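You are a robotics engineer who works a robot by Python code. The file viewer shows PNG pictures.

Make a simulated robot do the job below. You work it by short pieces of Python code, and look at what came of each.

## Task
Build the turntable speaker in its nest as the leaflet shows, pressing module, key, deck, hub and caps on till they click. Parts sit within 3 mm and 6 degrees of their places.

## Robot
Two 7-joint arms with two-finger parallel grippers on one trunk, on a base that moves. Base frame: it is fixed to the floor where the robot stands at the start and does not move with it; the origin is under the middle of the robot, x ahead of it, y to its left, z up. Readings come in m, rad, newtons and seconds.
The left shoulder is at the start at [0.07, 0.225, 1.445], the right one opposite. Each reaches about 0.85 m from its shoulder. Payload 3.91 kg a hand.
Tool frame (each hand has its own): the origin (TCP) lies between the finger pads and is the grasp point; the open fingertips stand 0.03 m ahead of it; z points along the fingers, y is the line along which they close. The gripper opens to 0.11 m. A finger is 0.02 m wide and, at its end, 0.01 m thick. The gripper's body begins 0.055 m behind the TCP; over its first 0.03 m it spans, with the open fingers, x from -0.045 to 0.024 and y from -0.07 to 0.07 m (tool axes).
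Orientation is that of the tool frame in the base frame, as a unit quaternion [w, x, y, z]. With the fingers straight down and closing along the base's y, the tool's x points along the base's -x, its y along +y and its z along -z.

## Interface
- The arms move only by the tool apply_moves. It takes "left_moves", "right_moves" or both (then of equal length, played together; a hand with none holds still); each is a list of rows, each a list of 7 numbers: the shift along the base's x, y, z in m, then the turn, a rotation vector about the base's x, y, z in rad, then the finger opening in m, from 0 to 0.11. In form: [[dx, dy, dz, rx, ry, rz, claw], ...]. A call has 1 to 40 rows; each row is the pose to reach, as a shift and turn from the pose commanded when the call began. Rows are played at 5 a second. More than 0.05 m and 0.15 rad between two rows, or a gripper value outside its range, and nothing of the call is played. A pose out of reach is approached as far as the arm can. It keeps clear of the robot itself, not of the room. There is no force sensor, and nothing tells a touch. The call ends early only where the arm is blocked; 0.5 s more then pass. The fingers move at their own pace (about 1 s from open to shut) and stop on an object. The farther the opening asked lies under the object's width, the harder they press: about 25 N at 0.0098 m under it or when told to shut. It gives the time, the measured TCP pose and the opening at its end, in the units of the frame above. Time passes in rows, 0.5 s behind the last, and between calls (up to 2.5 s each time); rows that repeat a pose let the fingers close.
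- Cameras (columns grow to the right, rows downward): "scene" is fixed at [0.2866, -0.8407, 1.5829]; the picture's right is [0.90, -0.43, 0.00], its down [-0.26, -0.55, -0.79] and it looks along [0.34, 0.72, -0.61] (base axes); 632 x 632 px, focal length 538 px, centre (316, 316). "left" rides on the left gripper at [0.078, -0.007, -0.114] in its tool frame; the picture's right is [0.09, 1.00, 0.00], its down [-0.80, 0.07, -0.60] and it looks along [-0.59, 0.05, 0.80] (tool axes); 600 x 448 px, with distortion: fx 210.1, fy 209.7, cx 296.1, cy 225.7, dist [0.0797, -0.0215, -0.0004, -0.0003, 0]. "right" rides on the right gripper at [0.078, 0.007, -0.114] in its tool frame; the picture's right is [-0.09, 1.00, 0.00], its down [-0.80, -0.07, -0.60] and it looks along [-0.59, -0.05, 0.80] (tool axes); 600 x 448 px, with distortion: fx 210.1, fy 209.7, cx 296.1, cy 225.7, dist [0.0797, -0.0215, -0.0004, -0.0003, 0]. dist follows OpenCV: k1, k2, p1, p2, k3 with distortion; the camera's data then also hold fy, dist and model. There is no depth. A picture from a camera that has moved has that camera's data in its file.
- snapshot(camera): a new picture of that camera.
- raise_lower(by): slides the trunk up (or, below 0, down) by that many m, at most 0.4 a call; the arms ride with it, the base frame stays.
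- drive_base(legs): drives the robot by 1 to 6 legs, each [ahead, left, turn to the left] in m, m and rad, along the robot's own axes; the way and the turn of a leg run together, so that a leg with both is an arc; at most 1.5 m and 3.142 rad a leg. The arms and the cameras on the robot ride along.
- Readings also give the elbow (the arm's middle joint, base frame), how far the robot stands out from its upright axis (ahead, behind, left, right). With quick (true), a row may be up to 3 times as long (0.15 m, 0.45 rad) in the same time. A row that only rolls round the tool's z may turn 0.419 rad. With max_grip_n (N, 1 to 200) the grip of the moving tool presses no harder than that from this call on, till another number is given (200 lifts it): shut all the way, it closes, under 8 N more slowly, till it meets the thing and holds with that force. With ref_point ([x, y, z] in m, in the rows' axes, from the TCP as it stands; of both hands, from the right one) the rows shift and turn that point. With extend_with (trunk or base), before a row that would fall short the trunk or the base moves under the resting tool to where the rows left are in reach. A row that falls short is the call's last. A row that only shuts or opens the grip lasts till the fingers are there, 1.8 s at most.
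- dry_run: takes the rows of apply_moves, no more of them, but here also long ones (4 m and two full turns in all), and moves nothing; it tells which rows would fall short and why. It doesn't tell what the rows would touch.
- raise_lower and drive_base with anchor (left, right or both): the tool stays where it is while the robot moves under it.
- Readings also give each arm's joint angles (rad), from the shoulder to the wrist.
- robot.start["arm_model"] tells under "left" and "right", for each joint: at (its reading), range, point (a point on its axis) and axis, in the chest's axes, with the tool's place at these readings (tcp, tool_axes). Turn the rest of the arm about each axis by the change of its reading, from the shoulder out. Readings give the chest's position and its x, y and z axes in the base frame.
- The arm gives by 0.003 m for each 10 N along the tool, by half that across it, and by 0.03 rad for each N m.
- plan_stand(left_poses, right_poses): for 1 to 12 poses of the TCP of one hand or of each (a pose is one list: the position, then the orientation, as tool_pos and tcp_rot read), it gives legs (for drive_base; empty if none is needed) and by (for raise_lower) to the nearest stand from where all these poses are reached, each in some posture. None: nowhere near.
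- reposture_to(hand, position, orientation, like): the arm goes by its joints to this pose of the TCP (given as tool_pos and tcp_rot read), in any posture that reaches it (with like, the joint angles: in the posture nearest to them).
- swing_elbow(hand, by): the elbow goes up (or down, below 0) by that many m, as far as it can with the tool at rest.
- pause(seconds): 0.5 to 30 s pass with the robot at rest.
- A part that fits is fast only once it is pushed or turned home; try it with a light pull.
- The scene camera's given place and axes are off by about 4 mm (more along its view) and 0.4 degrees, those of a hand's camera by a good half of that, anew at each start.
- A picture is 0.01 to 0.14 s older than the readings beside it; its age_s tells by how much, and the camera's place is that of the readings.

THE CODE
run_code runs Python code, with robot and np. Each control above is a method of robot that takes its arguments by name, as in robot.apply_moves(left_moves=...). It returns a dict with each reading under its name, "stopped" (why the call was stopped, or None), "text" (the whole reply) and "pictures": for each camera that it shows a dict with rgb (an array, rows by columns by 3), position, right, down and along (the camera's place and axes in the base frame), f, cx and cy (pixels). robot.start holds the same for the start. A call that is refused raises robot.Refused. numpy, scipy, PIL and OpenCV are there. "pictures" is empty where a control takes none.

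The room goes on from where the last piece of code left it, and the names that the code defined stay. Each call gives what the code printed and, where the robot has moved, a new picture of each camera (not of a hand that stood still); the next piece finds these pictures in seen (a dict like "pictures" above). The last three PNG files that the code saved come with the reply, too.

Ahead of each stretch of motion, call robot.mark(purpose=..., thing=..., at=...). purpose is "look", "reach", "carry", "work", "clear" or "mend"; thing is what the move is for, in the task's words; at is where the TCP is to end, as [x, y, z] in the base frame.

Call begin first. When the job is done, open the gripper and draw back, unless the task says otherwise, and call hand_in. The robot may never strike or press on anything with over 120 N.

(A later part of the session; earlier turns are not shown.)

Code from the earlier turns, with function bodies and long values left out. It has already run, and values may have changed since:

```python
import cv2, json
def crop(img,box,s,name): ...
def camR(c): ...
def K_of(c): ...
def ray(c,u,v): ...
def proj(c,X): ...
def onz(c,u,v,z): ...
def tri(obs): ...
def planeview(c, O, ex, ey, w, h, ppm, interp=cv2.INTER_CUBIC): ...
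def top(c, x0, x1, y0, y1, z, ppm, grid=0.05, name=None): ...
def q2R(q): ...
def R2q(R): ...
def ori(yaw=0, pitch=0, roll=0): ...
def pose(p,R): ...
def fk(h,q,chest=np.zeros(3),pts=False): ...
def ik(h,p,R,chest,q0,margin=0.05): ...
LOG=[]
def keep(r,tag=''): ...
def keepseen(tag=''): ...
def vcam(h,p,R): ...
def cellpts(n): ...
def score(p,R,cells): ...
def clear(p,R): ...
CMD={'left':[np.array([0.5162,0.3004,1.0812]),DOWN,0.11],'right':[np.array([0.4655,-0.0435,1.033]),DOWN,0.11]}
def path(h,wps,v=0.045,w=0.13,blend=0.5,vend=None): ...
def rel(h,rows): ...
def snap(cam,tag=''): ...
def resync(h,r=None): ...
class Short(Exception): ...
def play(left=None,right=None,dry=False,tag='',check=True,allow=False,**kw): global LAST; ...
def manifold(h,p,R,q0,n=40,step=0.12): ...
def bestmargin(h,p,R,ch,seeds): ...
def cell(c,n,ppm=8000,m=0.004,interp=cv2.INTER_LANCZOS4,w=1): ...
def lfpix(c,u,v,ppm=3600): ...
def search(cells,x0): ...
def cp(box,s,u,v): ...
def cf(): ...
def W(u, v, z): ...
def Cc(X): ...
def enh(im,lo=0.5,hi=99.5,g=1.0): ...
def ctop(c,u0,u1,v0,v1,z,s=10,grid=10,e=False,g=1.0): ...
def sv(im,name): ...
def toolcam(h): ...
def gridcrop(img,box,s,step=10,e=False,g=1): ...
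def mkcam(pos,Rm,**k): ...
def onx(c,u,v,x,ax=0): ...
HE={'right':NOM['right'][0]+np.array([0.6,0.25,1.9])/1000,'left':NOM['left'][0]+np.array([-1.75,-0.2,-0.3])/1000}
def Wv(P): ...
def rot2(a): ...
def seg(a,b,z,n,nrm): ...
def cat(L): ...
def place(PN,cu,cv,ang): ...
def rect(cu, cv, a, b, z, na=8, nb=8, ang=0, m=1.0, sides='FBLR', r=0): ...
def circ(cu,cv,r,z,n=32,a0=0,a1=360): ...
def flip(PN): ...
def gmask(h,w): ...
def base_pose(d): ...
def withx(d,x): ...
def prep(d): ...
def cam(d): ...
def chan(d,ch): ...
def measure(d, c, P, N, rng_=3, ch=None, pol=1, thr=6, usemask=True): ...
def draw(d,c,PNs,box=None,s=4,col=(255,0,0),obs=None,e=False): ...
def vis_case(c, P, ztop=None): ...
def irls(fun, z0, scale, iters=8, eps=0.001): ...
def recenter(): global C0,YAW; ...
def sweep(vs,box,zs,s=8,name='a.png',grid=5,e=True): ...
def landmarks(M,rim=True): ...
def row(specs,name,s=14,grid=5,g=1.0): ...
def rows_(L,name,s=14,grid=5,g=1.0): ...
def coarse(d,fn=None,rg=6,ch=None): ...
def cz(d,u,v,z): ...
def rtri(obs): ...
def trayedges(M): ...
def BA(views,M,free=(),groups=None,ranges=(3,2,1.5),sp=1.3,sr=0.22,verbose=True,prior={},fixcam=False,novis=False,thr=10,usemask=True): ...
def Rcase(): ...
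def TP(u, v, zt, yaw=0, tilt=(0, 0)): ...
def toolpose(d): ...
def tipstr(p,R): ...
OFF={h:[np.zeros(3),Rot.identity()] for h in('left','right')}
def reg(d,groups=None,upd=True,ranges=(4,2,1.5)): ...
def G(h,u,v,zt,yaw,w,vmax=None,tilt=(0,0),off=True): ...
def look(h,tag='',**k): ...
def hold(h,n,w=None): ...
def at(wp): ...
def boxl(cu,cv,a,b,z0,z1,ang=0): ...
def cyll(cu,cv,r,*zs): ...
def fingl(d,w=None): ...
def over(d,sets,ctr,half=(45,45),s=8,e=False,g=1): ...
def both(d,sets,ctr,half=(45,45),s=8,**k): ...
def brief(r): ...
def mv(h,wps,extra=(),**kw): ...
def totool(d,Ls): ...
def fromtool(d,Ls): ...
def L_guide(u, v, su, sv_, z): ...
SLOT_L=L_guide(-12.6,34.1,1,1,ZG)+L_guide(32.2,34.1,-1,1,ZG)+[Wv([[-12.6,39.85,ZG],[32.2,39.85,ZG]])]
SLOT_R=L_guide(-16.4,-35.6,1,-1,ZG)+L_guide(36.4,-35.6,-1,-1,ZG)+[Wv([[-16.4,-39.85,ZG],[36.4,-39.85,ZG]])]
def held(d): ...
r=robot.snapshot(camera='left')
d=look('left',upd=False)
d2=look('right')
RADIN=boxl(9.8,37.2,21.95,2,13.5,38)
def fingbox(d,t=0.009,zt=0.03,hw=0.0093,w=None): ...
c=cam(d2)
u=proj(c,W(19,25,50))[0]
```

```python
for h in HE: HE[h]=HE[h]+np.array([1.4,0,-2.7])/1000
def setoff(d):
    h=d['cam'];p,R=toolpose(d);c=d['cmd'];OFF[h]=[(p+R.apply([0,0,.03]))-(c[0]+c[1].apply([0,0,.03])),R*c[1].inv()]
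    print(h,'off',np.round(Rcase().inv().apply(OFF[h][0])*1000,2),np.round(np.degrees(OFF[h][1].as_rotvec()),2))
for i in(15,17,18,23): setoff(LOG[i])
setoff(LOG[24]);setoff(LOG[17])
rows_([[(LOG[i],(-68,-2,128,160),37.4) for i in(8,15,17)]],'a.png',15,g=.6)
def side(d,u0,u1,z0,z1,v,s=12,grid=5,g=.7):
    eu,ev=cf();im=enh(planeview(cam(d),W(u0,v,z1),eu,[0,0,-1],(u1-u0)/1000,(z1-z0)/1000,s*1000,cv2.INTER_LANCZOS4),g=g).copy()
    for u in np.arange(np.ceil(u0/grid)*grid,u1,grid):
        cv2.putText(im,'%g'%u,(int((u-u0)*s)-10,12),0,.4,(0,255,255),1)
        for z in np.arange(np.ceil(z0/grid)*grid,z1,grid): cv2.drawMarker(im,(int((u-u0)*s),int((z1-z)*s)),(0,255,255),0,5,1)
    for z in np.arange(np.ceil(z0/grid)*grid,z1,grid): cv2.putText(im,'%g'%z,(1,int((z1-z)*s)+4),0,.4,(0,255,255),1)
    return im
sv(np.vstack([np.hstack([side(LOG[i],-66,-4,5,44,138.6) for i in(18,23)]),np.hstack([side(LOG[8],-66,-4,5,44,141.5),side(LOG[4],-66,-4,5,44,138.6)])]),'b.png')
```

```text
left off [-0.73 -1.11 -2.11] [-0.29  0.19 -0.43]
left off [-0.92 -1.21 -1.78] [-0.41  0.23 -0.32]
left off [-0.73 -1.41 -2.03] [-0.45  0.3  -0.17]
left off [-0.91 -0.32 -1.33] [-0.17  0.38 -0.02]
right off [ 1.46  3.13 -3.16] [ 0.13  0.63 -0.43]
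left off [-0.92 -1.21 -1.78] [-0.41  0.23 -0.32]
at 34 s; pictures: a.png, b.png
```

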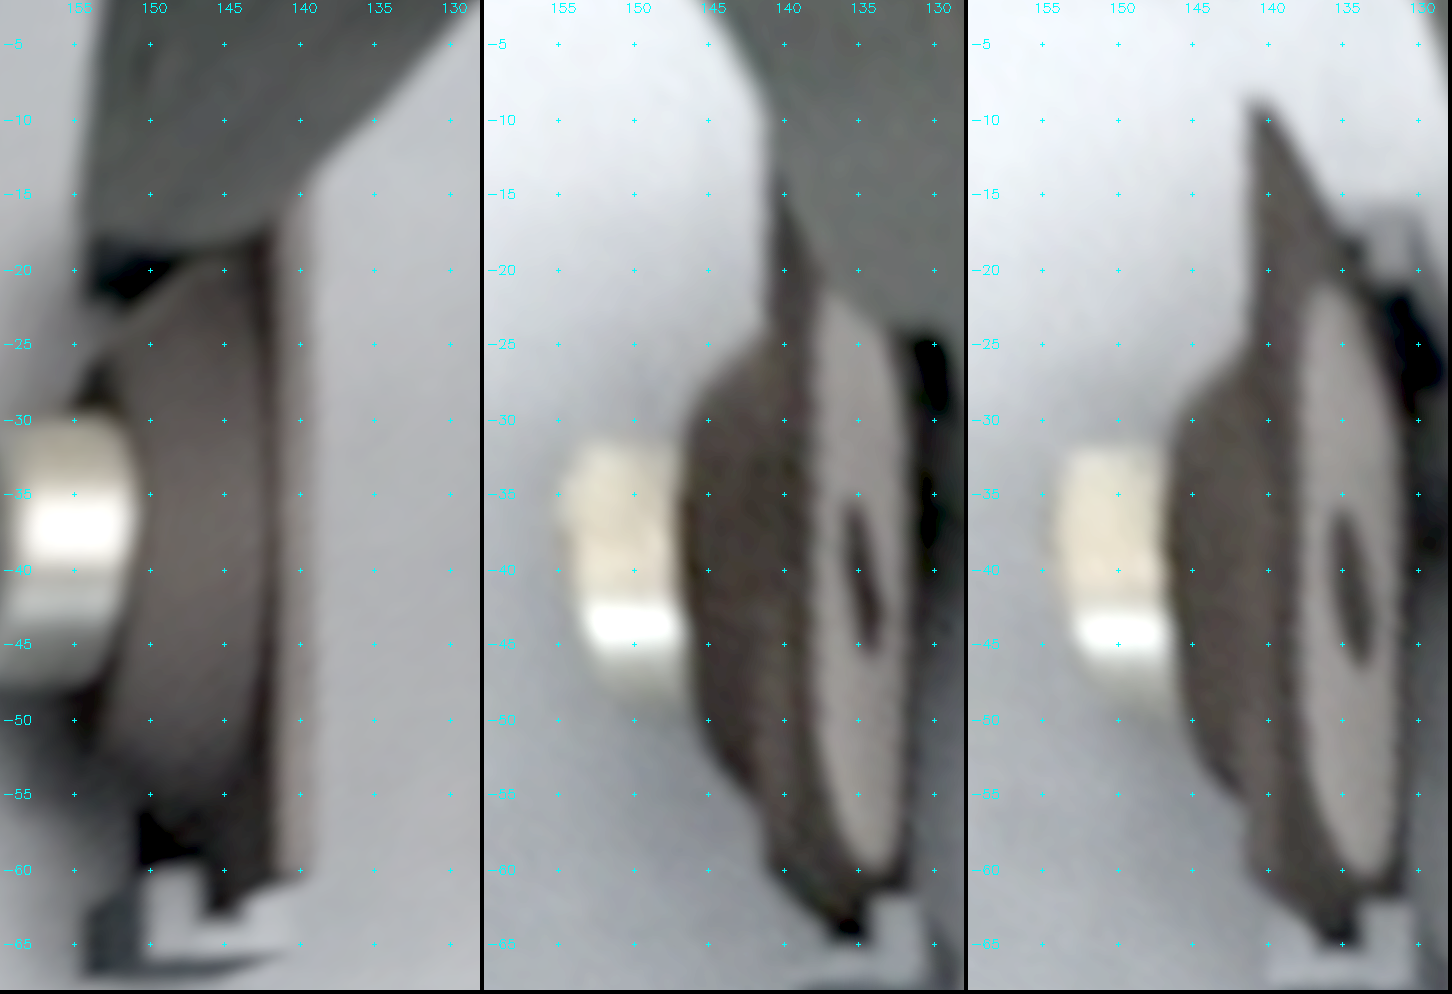

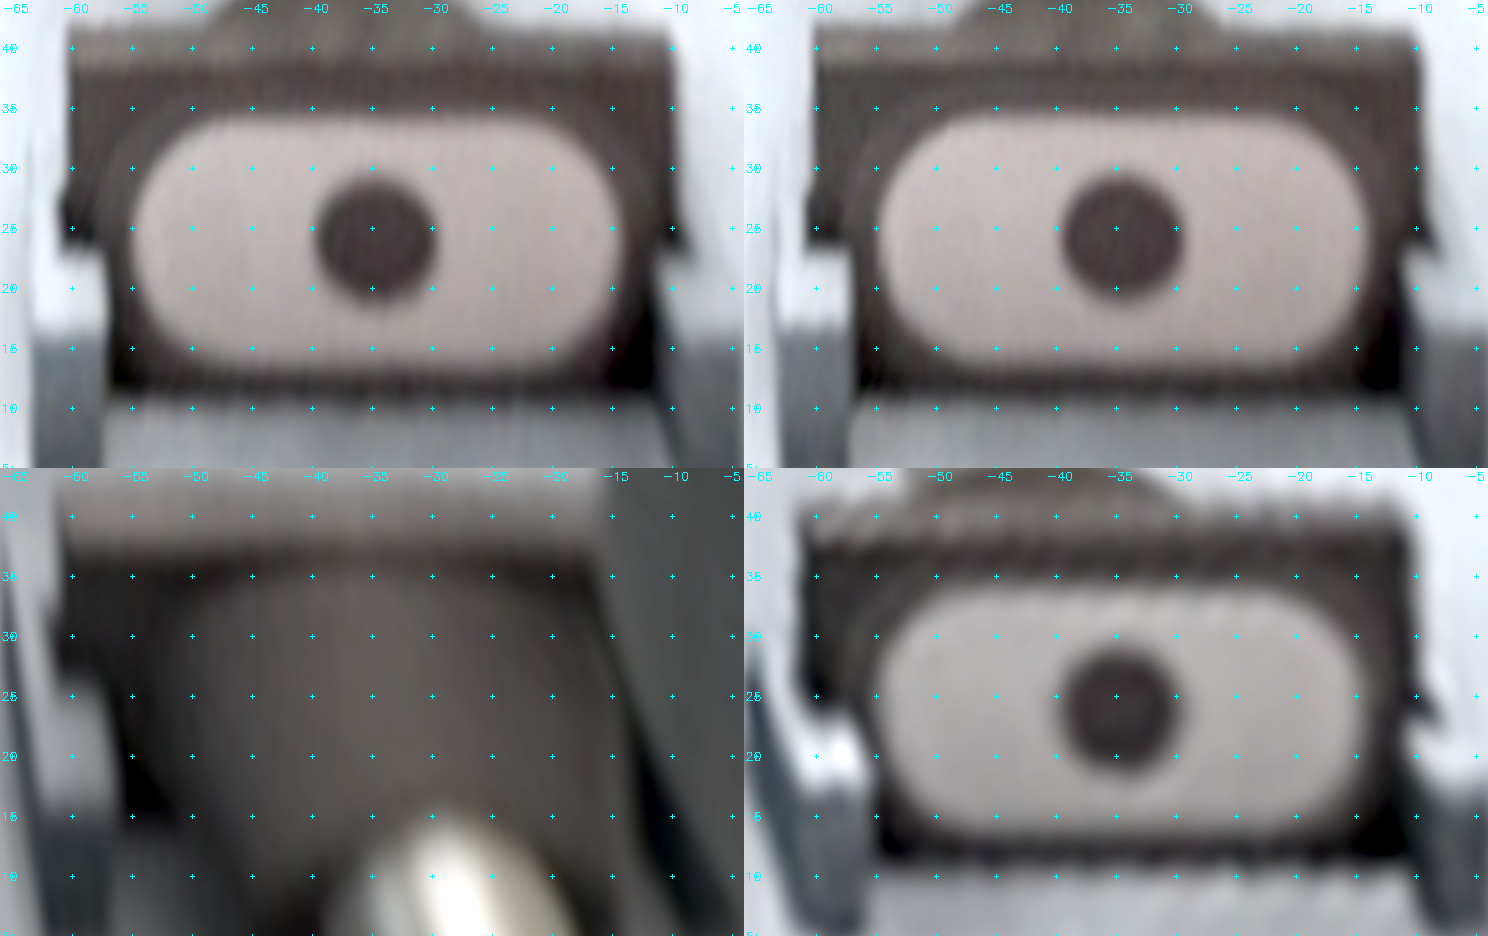

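```python
wps=[G('left',9.8,38,60,0,11,14),G('left',-5,100,60,0,14,35),G('left',-15,140.2,54,0,14,25),G('left',-15,140.2,42,0,14,12)]
robot.mark(purpose="reach",thing="speaker",at=at(wps[-1]))
mv('left',wps,blend=0.4)
d=look('left')
SPK=boxl(-34.9,140.2,25.4,1.4,11,37.9)
sv(both(d,[SPK,fingl(d)],(-30,140.2,30),(45,50),8,e=True,g=.6),'a.png')
rows_([[(d,(-68,-2,128,160),z) for z in(37.9,)]+[(LOG[8],(-68,-2,128,160),37.9),(LOG[17],(-68,-2,128,160),37.9)]],'b.png',15,g=.6)
```

```text
7 rows t=36.0 stopped=None
 left err mm [-0.3 -1.  -0.6] deg [0.1 0.1 0.1] w 13.2 q [ 1.16  0.7  -1.68  1.66 -1.22 -0.36  2.6 ]
 right err mm [ 1.1  2.4 -0.3] deg [ 0.2  0.3 -0.5] w 109.9 q [ 0.16  0.06 -0.31  1.56  0.72 -1.74 -0.68]
25 left [ 0.45  0.2  -1.99 -0.32  0.05 -0.  ] n 272 inl 231 med 0.17
  true tip [-14.55 141.16  41.29] yaw 0.11 tilt(u,v) 0.22 0.04 sd [0.21 0.18 0.12]
  cmd  tip [-14.08 141.41  43.78] yaw 0.32 tilt(u,v) 0.38 -0.27 w 13.2
at 36 s; pictures: scene, left, a.png, b.png
```

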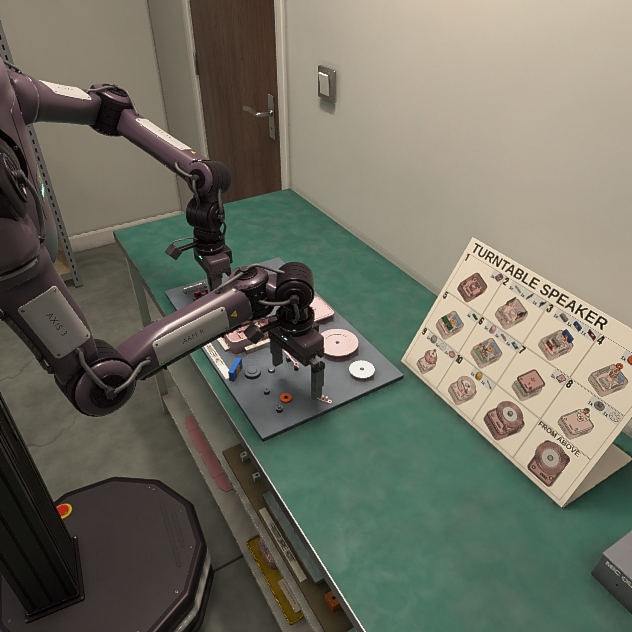

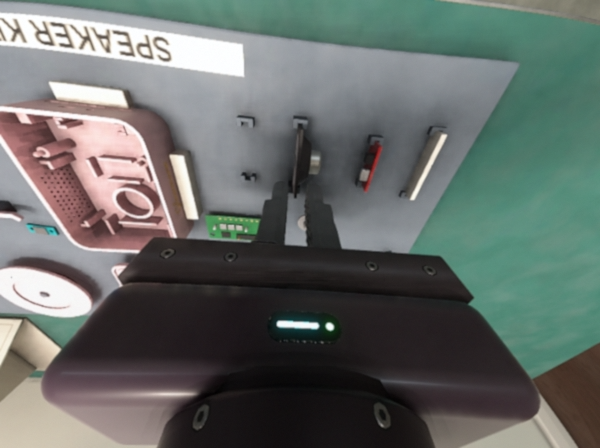

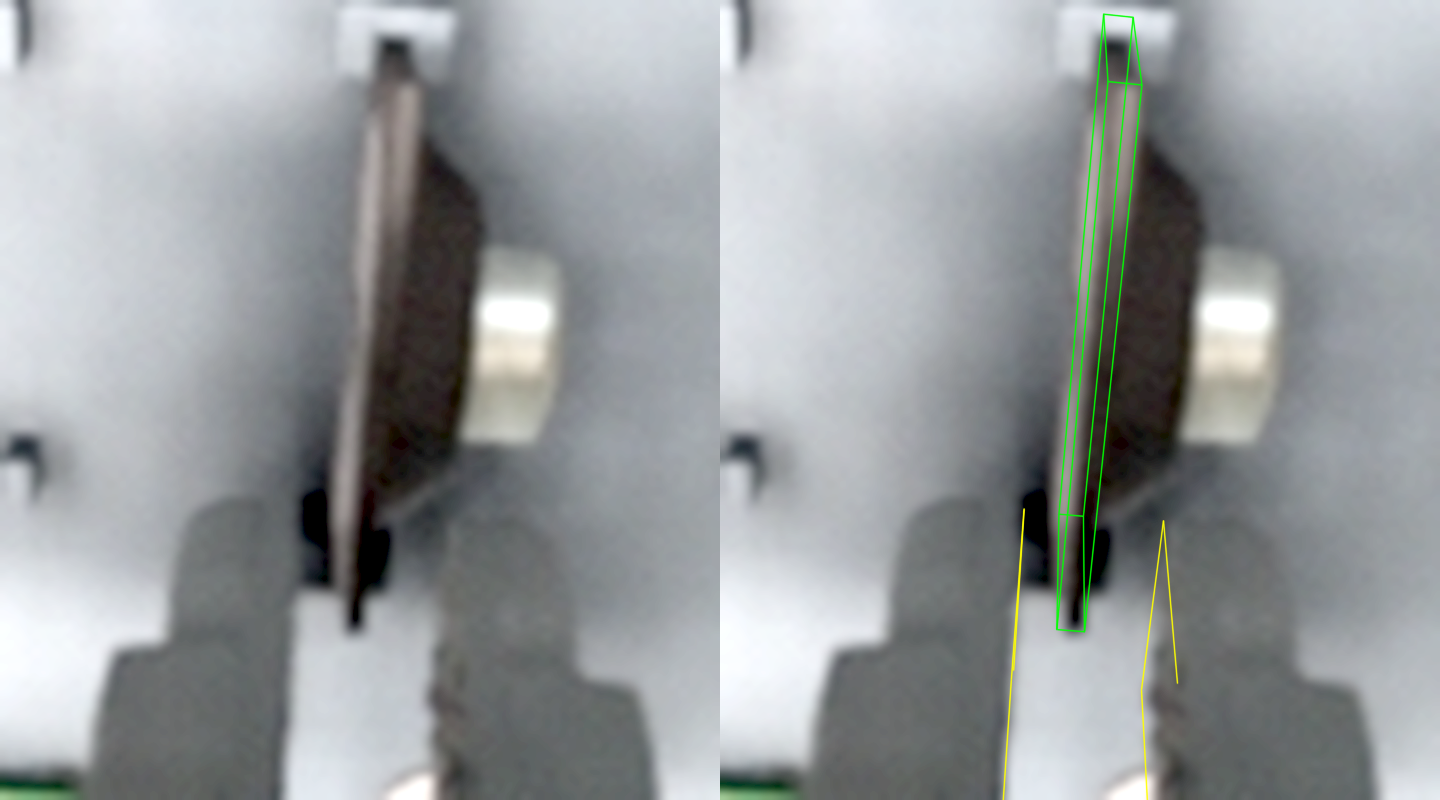

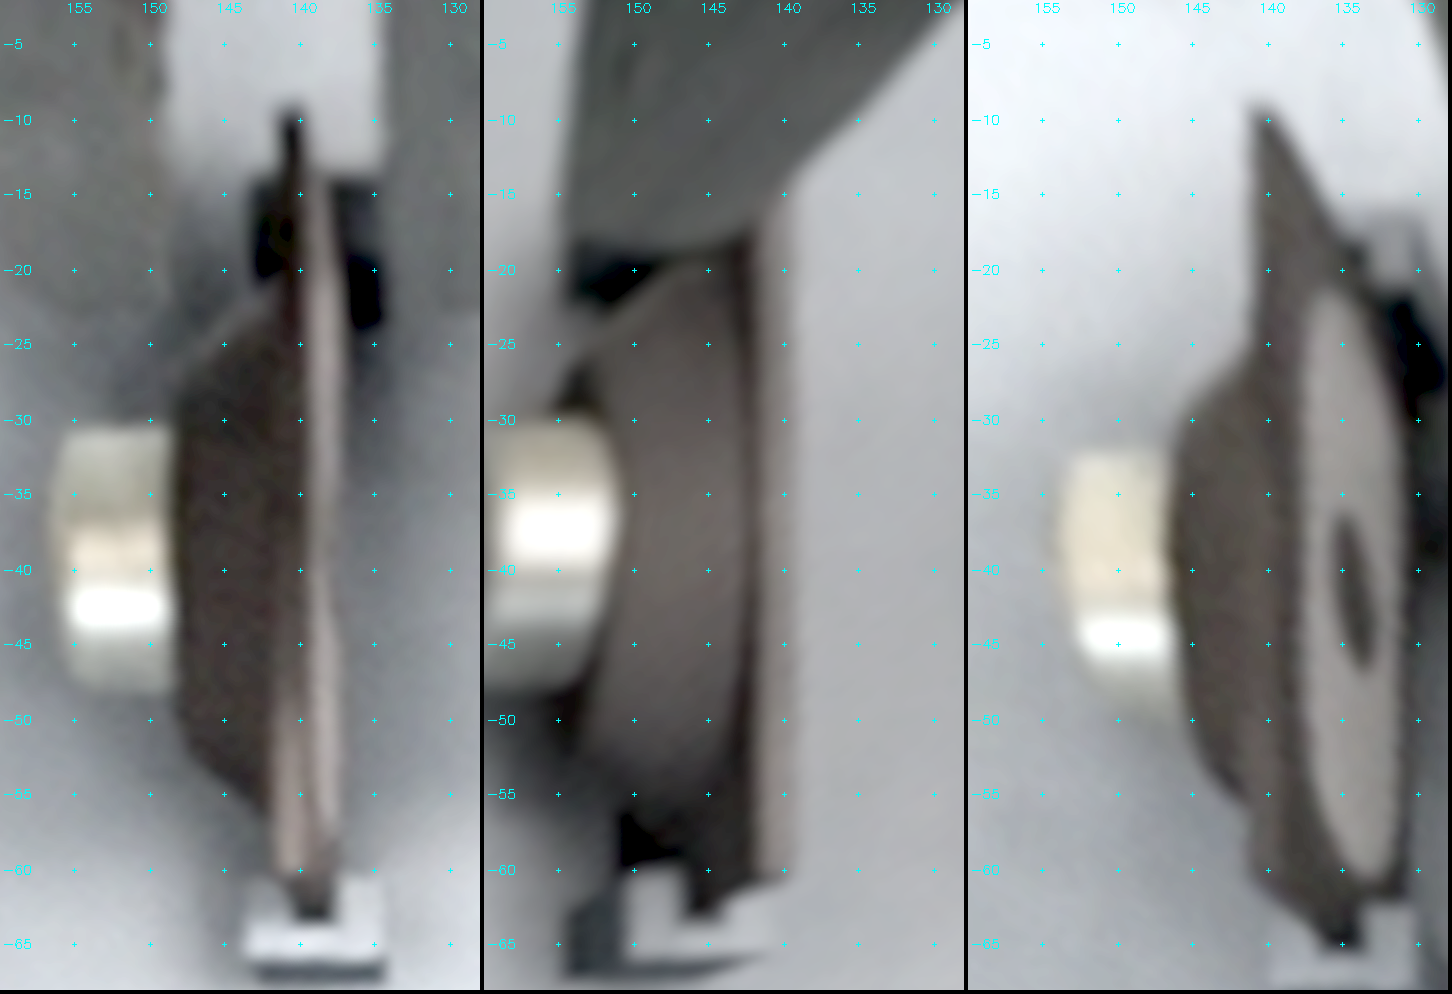

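```python
wp=G('left',-14.6,140.4,34.2,0,10,5)
robot.mark(purpose="reach",thing="speaker",at=at(wp))
mv('left',[wp],extra=[0],blend=0.3,max_grip_n=20)
dg=look('left')
SPK=boxl(-34.75,140.4,25.55,1.15,11,37.9)
sv(both(dg,[SPK,fingl(dg)],(-30,140.2,30),(45,50),8,e=True,g=.6),'a.png')
```

```text
4 rows t=37.4 stopped=None
 left err mm [-0.6  0.5  1. ] deg [-0.2 -0.1  0. ] w 1.3 q [ 1.14  0.7  -1.68  1.66 -1.19 -0.36  2.58]
 right err mm [ 1.   2.  -0.4] deg [ 0.2  0.3 -0.5] w 109.9 q [ 0.16  0.06 -0.31  1.56  0.72 -1.74 -0.68]
26 left [-0.24  0.46 -0.83 -0.26  0.15  0.02] n 265 inl 220 med 0.17
  true tip [-14.96 140.18  34.95] yaw 0.06 tilt(u,v) -0.30 0.06 sd [0.2  0.18 0.12]
  cmd  tip [-14.13 140.65  36.7 ] yaw 0.21 tilt(u,v) 0.16 -0.31 w 1.3
at 37 s; pictures: scene, left, a.png
```

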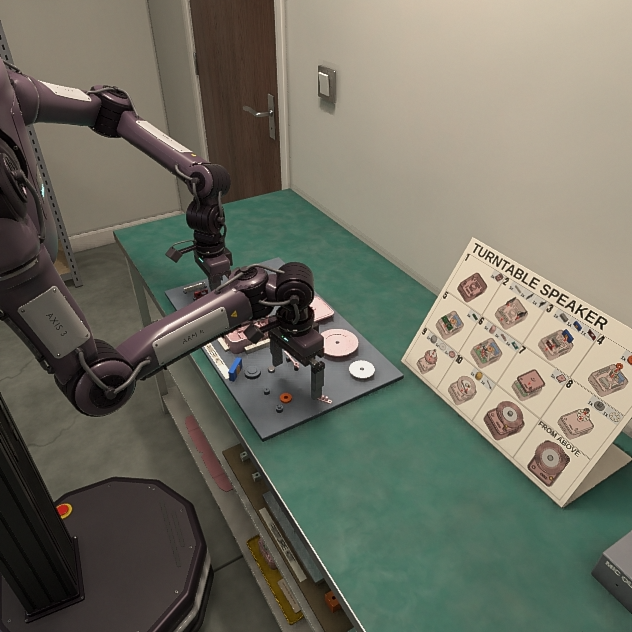

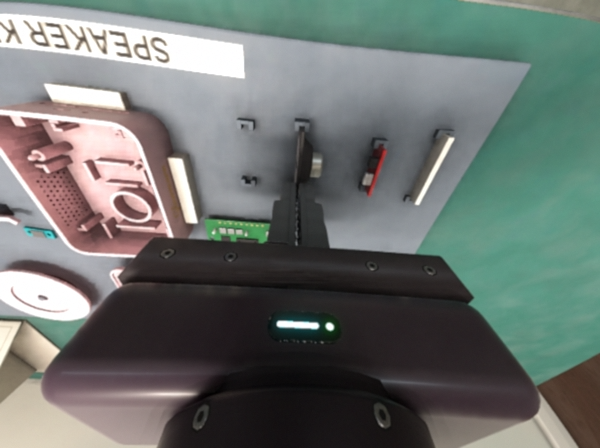

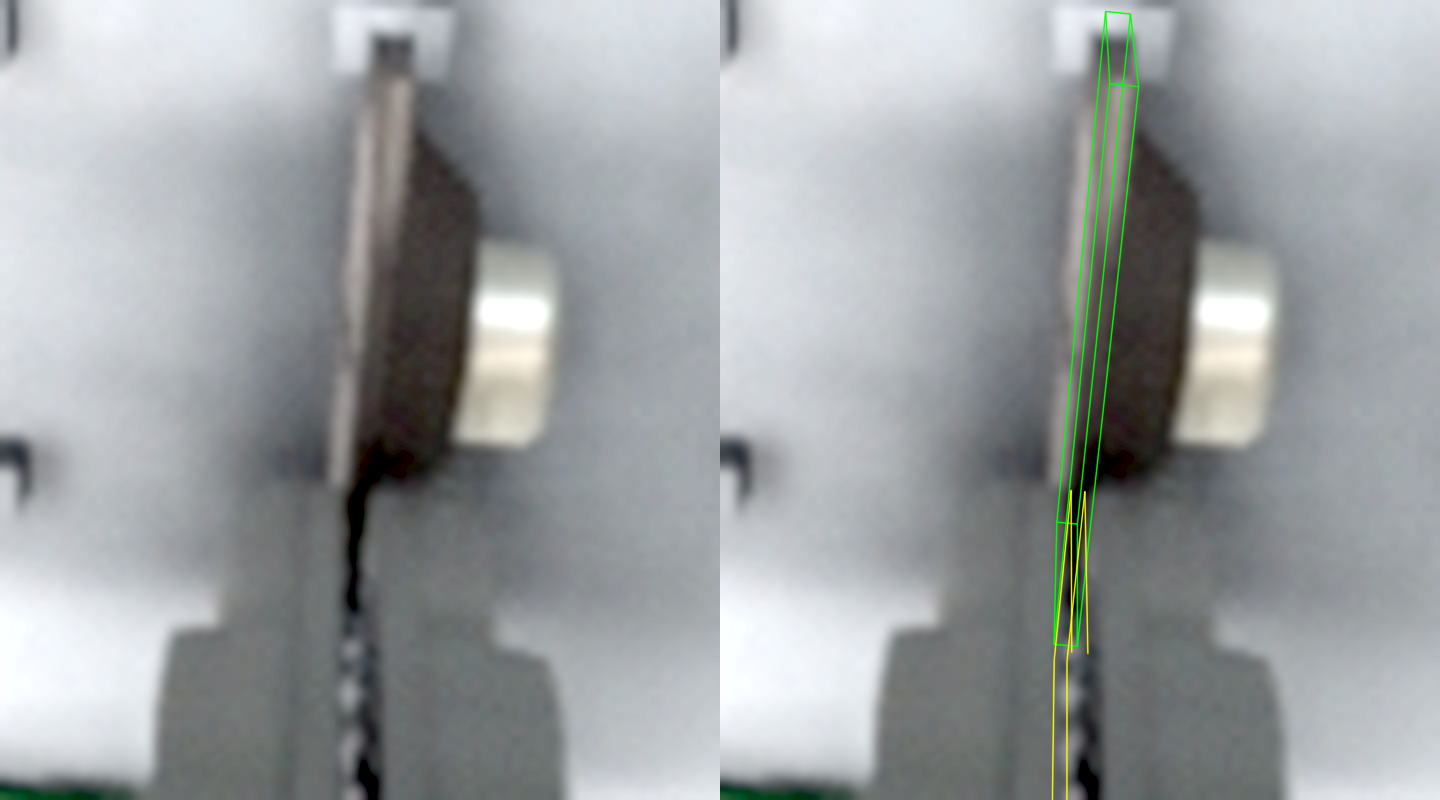

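```python
HELD=totool(dg,boxl(-35.15,140.2,25.55,1.15,11,37.9))
wps=[G('left',-14.96,140.18,50,0,0,9),G('left',-12,132,78,0,0,18),G('left',27,-27,79,0,0,30),G('left',30.2,-35,74,0,0,12),G('left',30.2,-35.2,61.5,0,0,9)]
robot.mark(purpose="carry",thing="speaker",at=at(wps[-1]))
mv('left',wps,blend=0.45)
d=look('left');d2=look('right')
sv(np.vstack([both(d,[held(d),SLOT_R],(5,-37,42),(40,45),9,e=True,g=.7),both(d2,[fromtool(d,HELD),SLOT_R,fingbox(d)],(9,-37,50),(60,45),6,e=True,g=.8)]),'a.png')
```

```text
13 rows t=41.0 stopped=None
 left err mm [-1.5 -0.5  1.2] deg [-0.   0.1  0.2] w 1.3 q [ 1.23  0.12 -1.66  1.16 -1.32 -0.27  2.7 ]
 right err mm [ 1.   1.5 -0.5] deg [ 0.2  0.3 -0.5] w 109.9 q [ 0.16  0.06 -0.31  1.56  0.72 -1.74 -0.68]
27 left [-0.24 -0.36 -1.19 -0.03  0.2   0.07] n 192 inl 166 med 0.18
  true tip [ 29.68 -34.32  60.92] yaw 0.18 tilt(u,v) 0.39 -0.04 sd [0.2  0.12 0.15]
  cmd  tip [ 31.03 -34.74  63.25] yaw 0.16 tilt(u,v) 0.46 -0.37 w 1.3
28 right [ 1.02  1.25 -2.36 -0.27  0.03 -0.05] n 153 inl 132 med 0.18
  true tip [   6.07 -212.15   47.18] yaw 9.58 tilt(u,v) 0.05 0.41 sd [0.37 0.33 0.2 ]
  cmd  tip [   5. -215.   50.] yaw 10.00 tilt(u,v) -0.00 0.00 w 109.9
held centre [  9.52 -34.22  50.38] min [-16.06 -35.58  36.88] max [ 35.09 -32.86  63.89]
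at 41 s; pictures: scene, left, a.png
```

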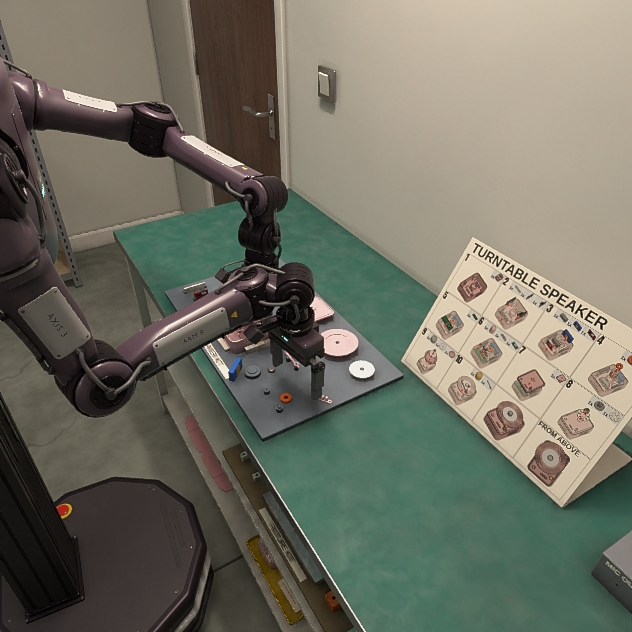

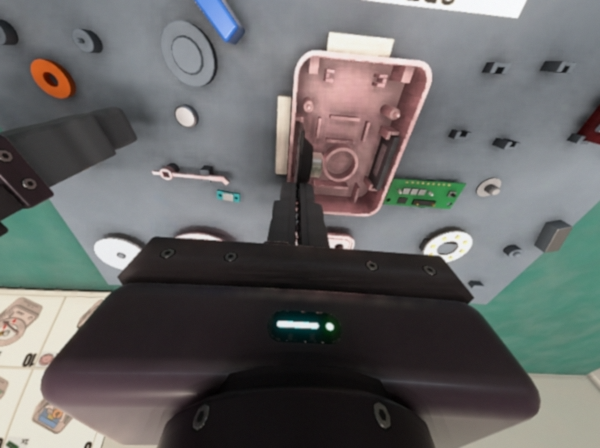

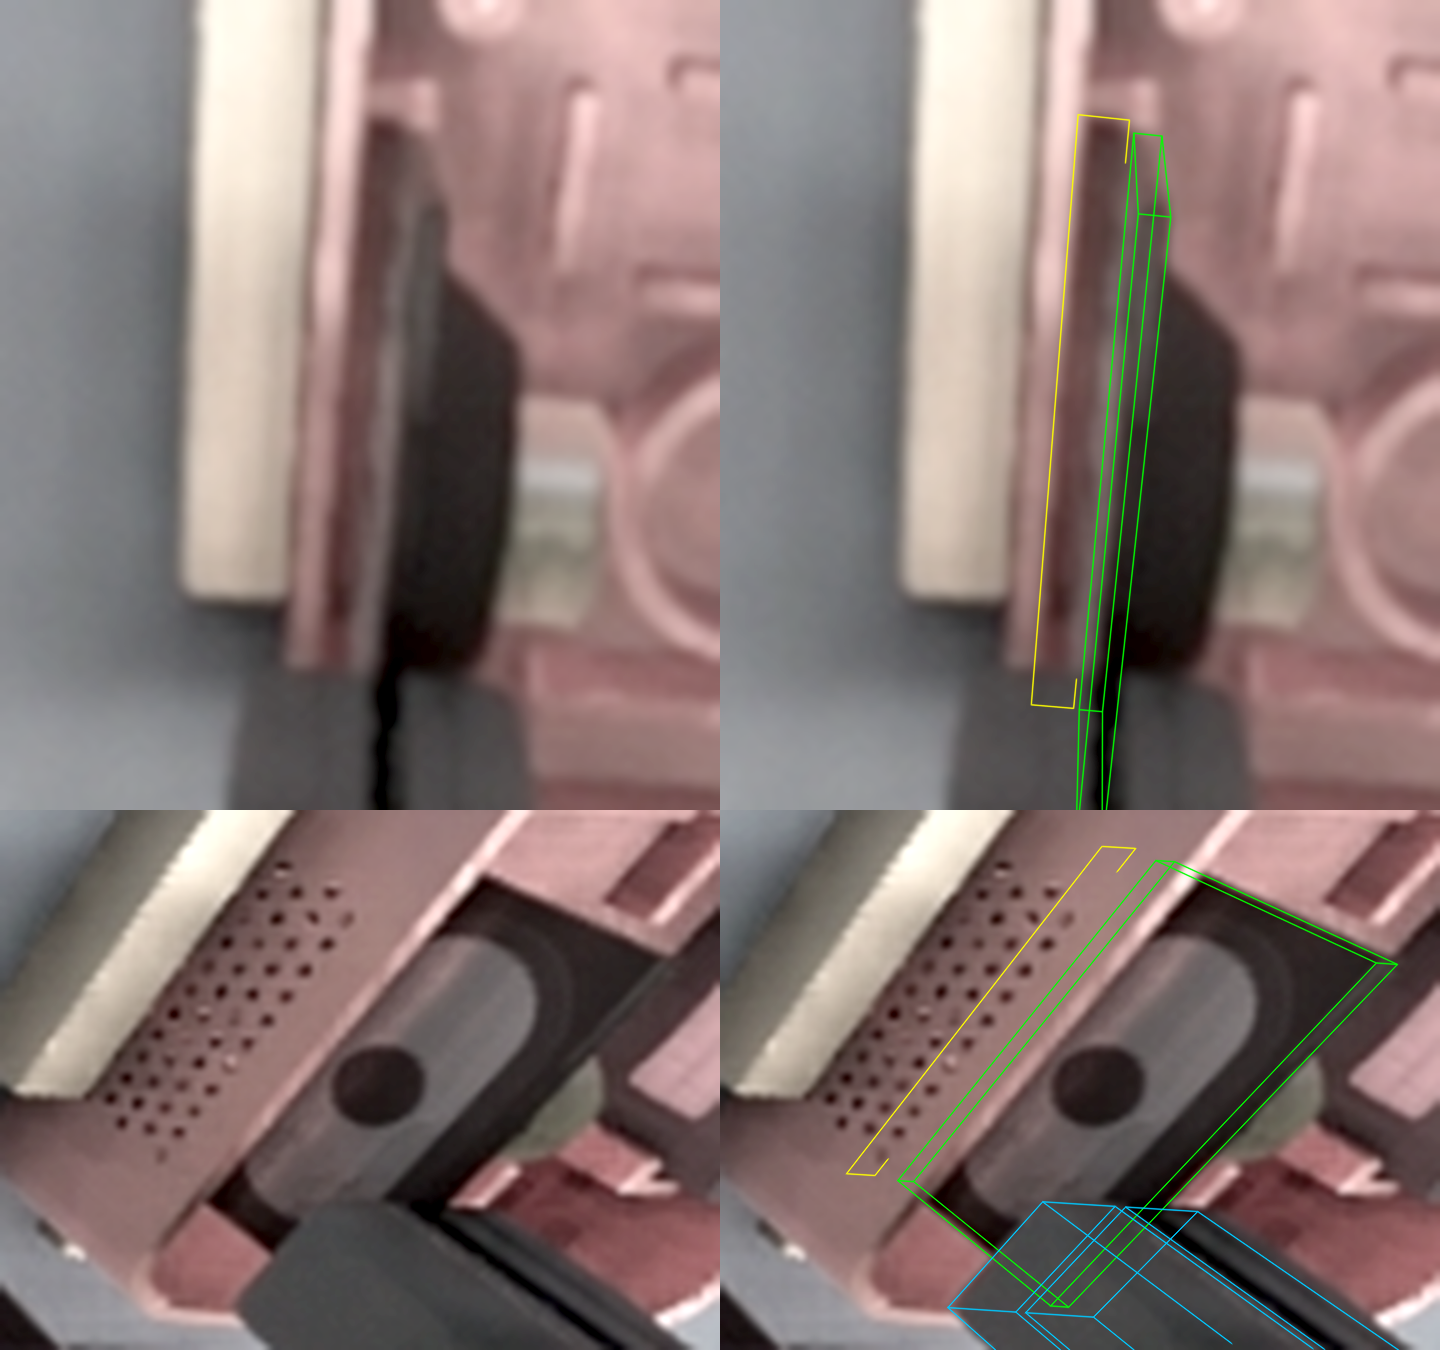

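```python
sv(np.hstack([gridcrop(x['rgb'],(285,112,330,192),14,5,True,.55) for x in(dg,d)]),'a.png')
c=cam(d);print(np.round(proj(c,np.vstack(fromtool(d,HELD))[[0,1,2,3,4,5,18,19,20,21,22,23]]),1))
```

```text
[[301.  131.3]
 [294.  201.6]
 [300.5 122.3]
 [294.4 186.4]
 [300.5 122.3]
 [301.  131.3]
 [304.6 131.6]
 [301.  131.3]
 [303.6 122.6]
 [300.5 122.3]
 [303.6 122.6]
 [304.6 131.6]]
at 41 s; pictures: a.png
```

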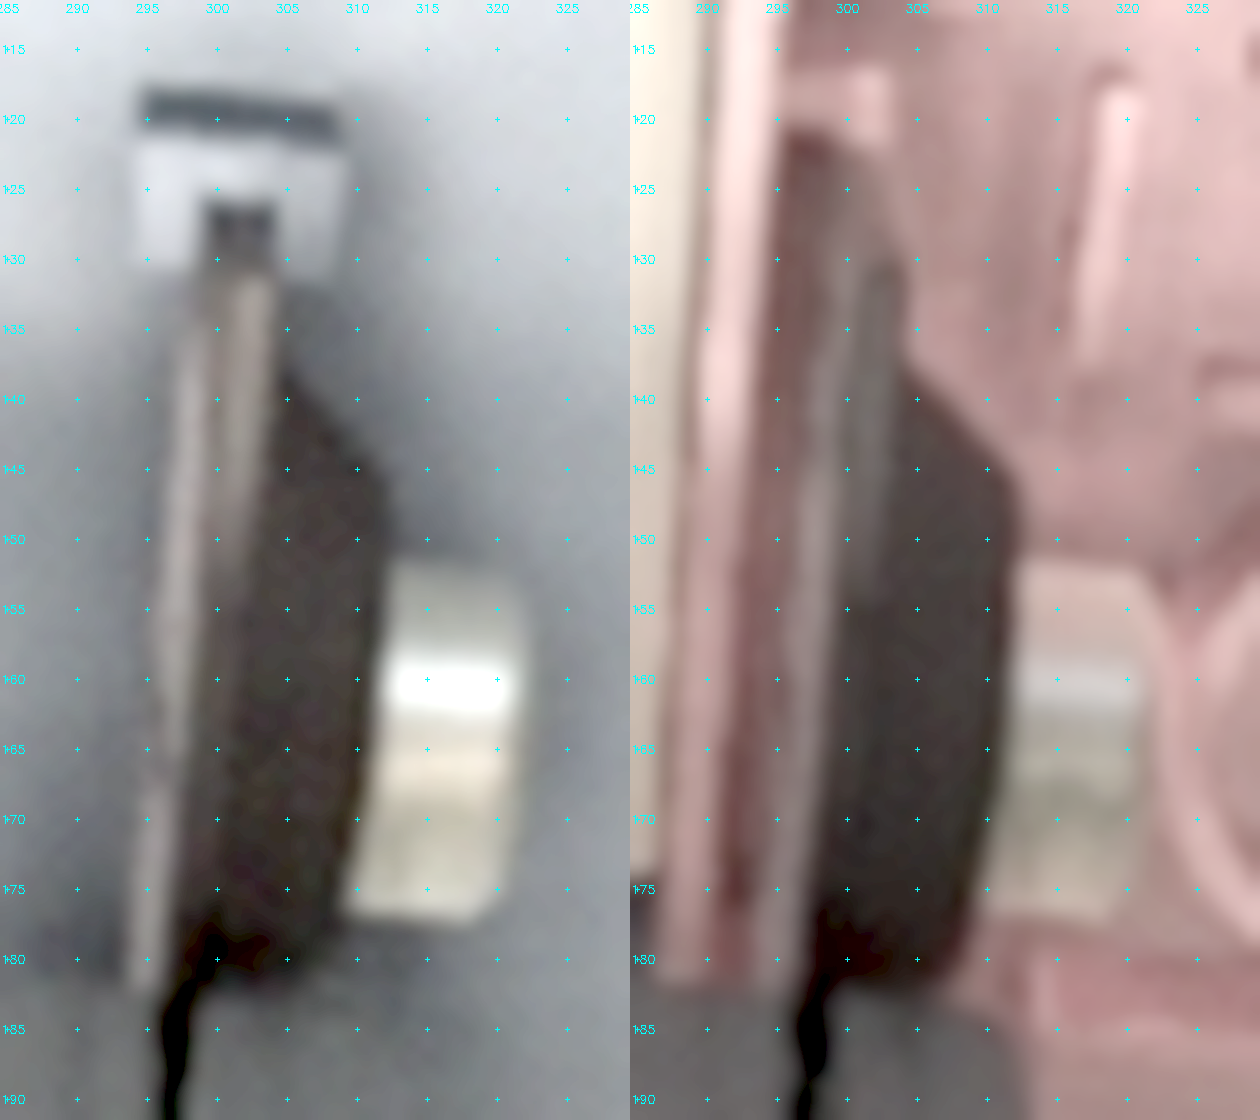

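```python
wps=[G('left',30.3,-37.8,60.0,0,0,2.5,tilt=(1.4,0)),G('left',30.3,-37.8,47.0,0,0,3.5,tilt=(1.4,0))]
robot.mark(purpose="carry",thing="speaker",at=at(wps[-1]))
mv('left',wps,blend=0.25)
d=look('left');d2=look('right')
sv(np.vstack([both(d,[held(d),SLOT_R],(5,-37,36),(40,45),9,e=True,g=.7),both(d2,[fromtool(d,HELD),SLOT_R,fingbox(d)],(9,-37,50),(60,45),6,e=True,g=.8)]),'a.png')
```

```text
7 rows t=42.9 stopped=None
 left err mm [-1.  -1.6 -0.4] deg [-0.2  0.3 -0.3] w 1.6 q [ 1.21  0.08 -1.68  1.08 -1.3  -0.27  2.66]
 right err mm [ 1.   1.5 -0.5] deg [ 0.2  0.3 -0.5] w 109.9 q [ 0.16  0.06 -0.31  1.56  0.72 -1.74 -0.68]
29 left [-1.47  1.7  -1.02 -0.16 -0.01 -0.04] n 173 inl 150 med 0.15
  true tip [ 30.7  -38.32  47.29] yaw -0.37 tilt(u,v) 1.09 0.18 sd [0.18 0.12 0.15]
  cmd  tip [ 31.65 -38.21  49.33] yaw -0.02 tilt(u,v) 1.47 -0.33 w 1.6
30 right [ 0.95  1.01 -2.36 -0.21  0.01 -0.03] n 147 inl 129 med 0.18
  true tip [   6.05 -212.23   47.24] yaw 9.60 tilt(u,v) 0.10 0.38 sd [0.39 0.35 0.2 ]
  cmd  tip [   5. -215.   50.] yaw 10.00 tilt(u,v) -0.00 0.00 w 109.9
held centre [ 10.49 -37.89  36.84] min [-15.09 -39.56  23.31] max [ 36.08 -36.23  50.37]
at 43 s; pictures: scene, left, a.png
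```

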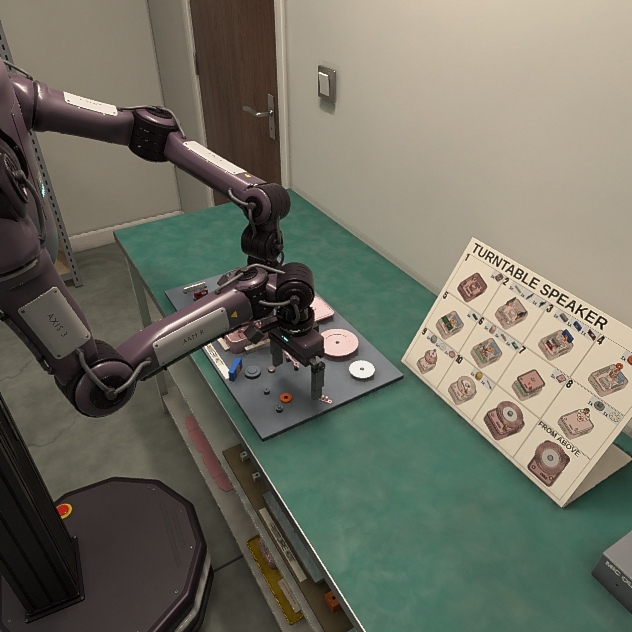

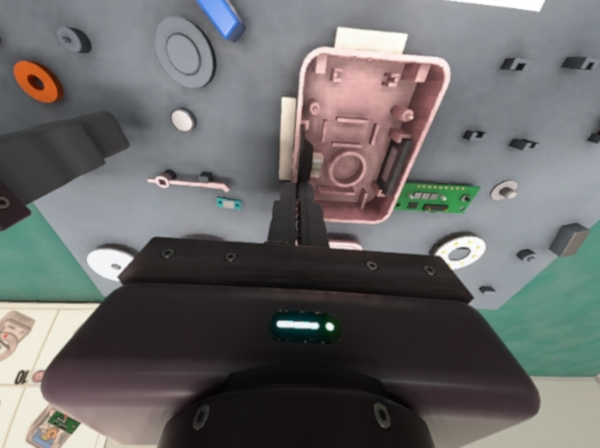

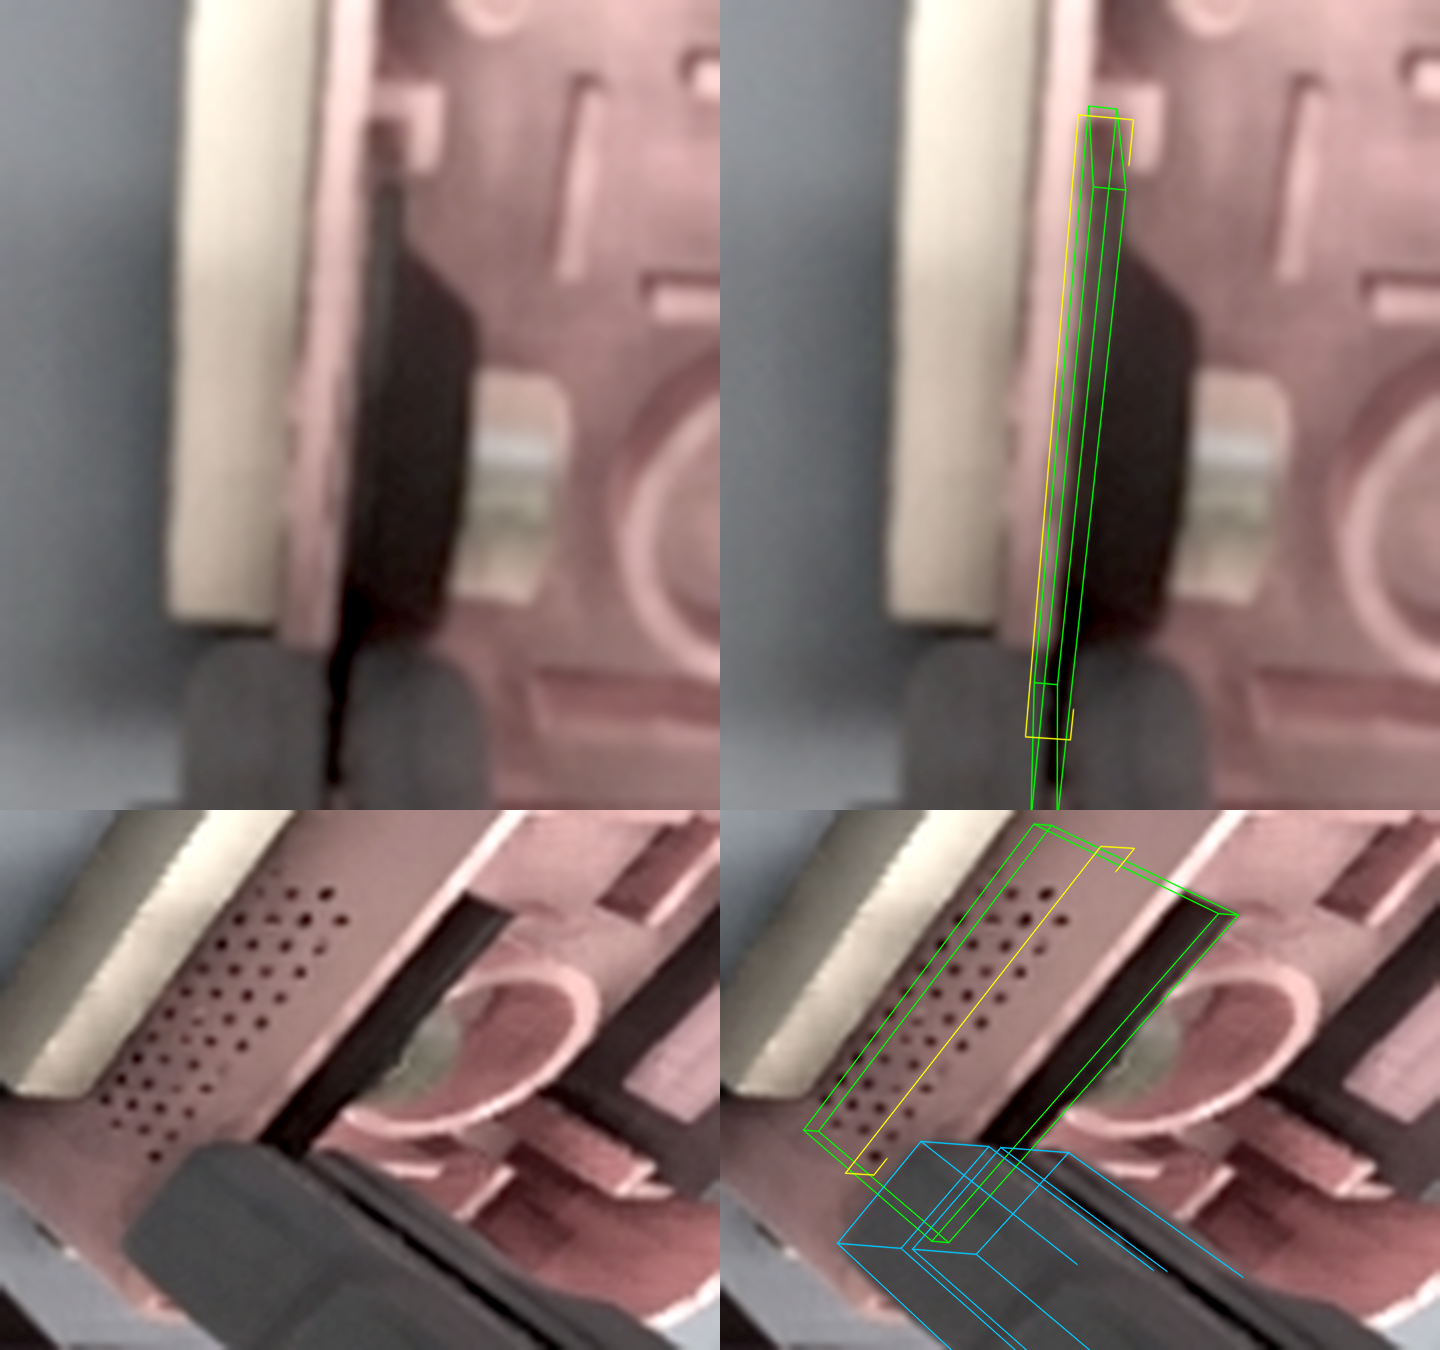

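```python
robot.mark(purpose="clear",thing="speaker",at=at(CMD['left']))
play(left=hold('left',1,9))
d=look('left',upd=False)
sv(both(d,[boxl(10,-37.7,25.55,1.15,14.3,41.2),SLOT_R],(5,-37,36),(40,45),9,e=True,g=.7),'a.png')
rows_([[(LOG[i],(-68,-4,234,250),24.4) for i in(8,17,25)]+[(LOG[i],(-68,-4,186,205),32.5) for i in(8,17,25)]],'b.png',13,g=.8)
sv(np.vstack([np.hstack([side(LOG[i],-66,-4,5,34,240.3) for i in(18,17)]),np.hstack([side(LOG[i],-66,-4,5,38,196.6) for i in(18,17)])]),'c.png')
```

```text
1 rows t=43.6 stopped=None
 left err mm [-1.  -2.  -0.6] deg [-0.2  0.4 -0.3] w 8.9 q [ 1.21  0.08 -1.68  1.08 -1.3  -0.27  2.66]
 right err mm [ 1.   1.5 -0.5] deg [ 0.2  0.3 -0.5] w 109.9 q [ 0.16  0.06 -0.31  1.56  0.72 -1.74 -0.68]
31 left [-1.47  1.78 -1.18 -0.17 -0.04 -0.02] n 171 inl 141 med 0.16
  true tip [ 30.12 -38.03  47.28] yaw -0.37 tilt(u,v) 1.11 0.21 sd [0.18 0.12 0.15]
  cmd  tip [ 31.65 -38.21  49.33] yaw -0.02 tilt(u,v) 1.47 -0.33 w 8.9
at 44 s; pictures: scene, left, a.png, b.png, c.png
```

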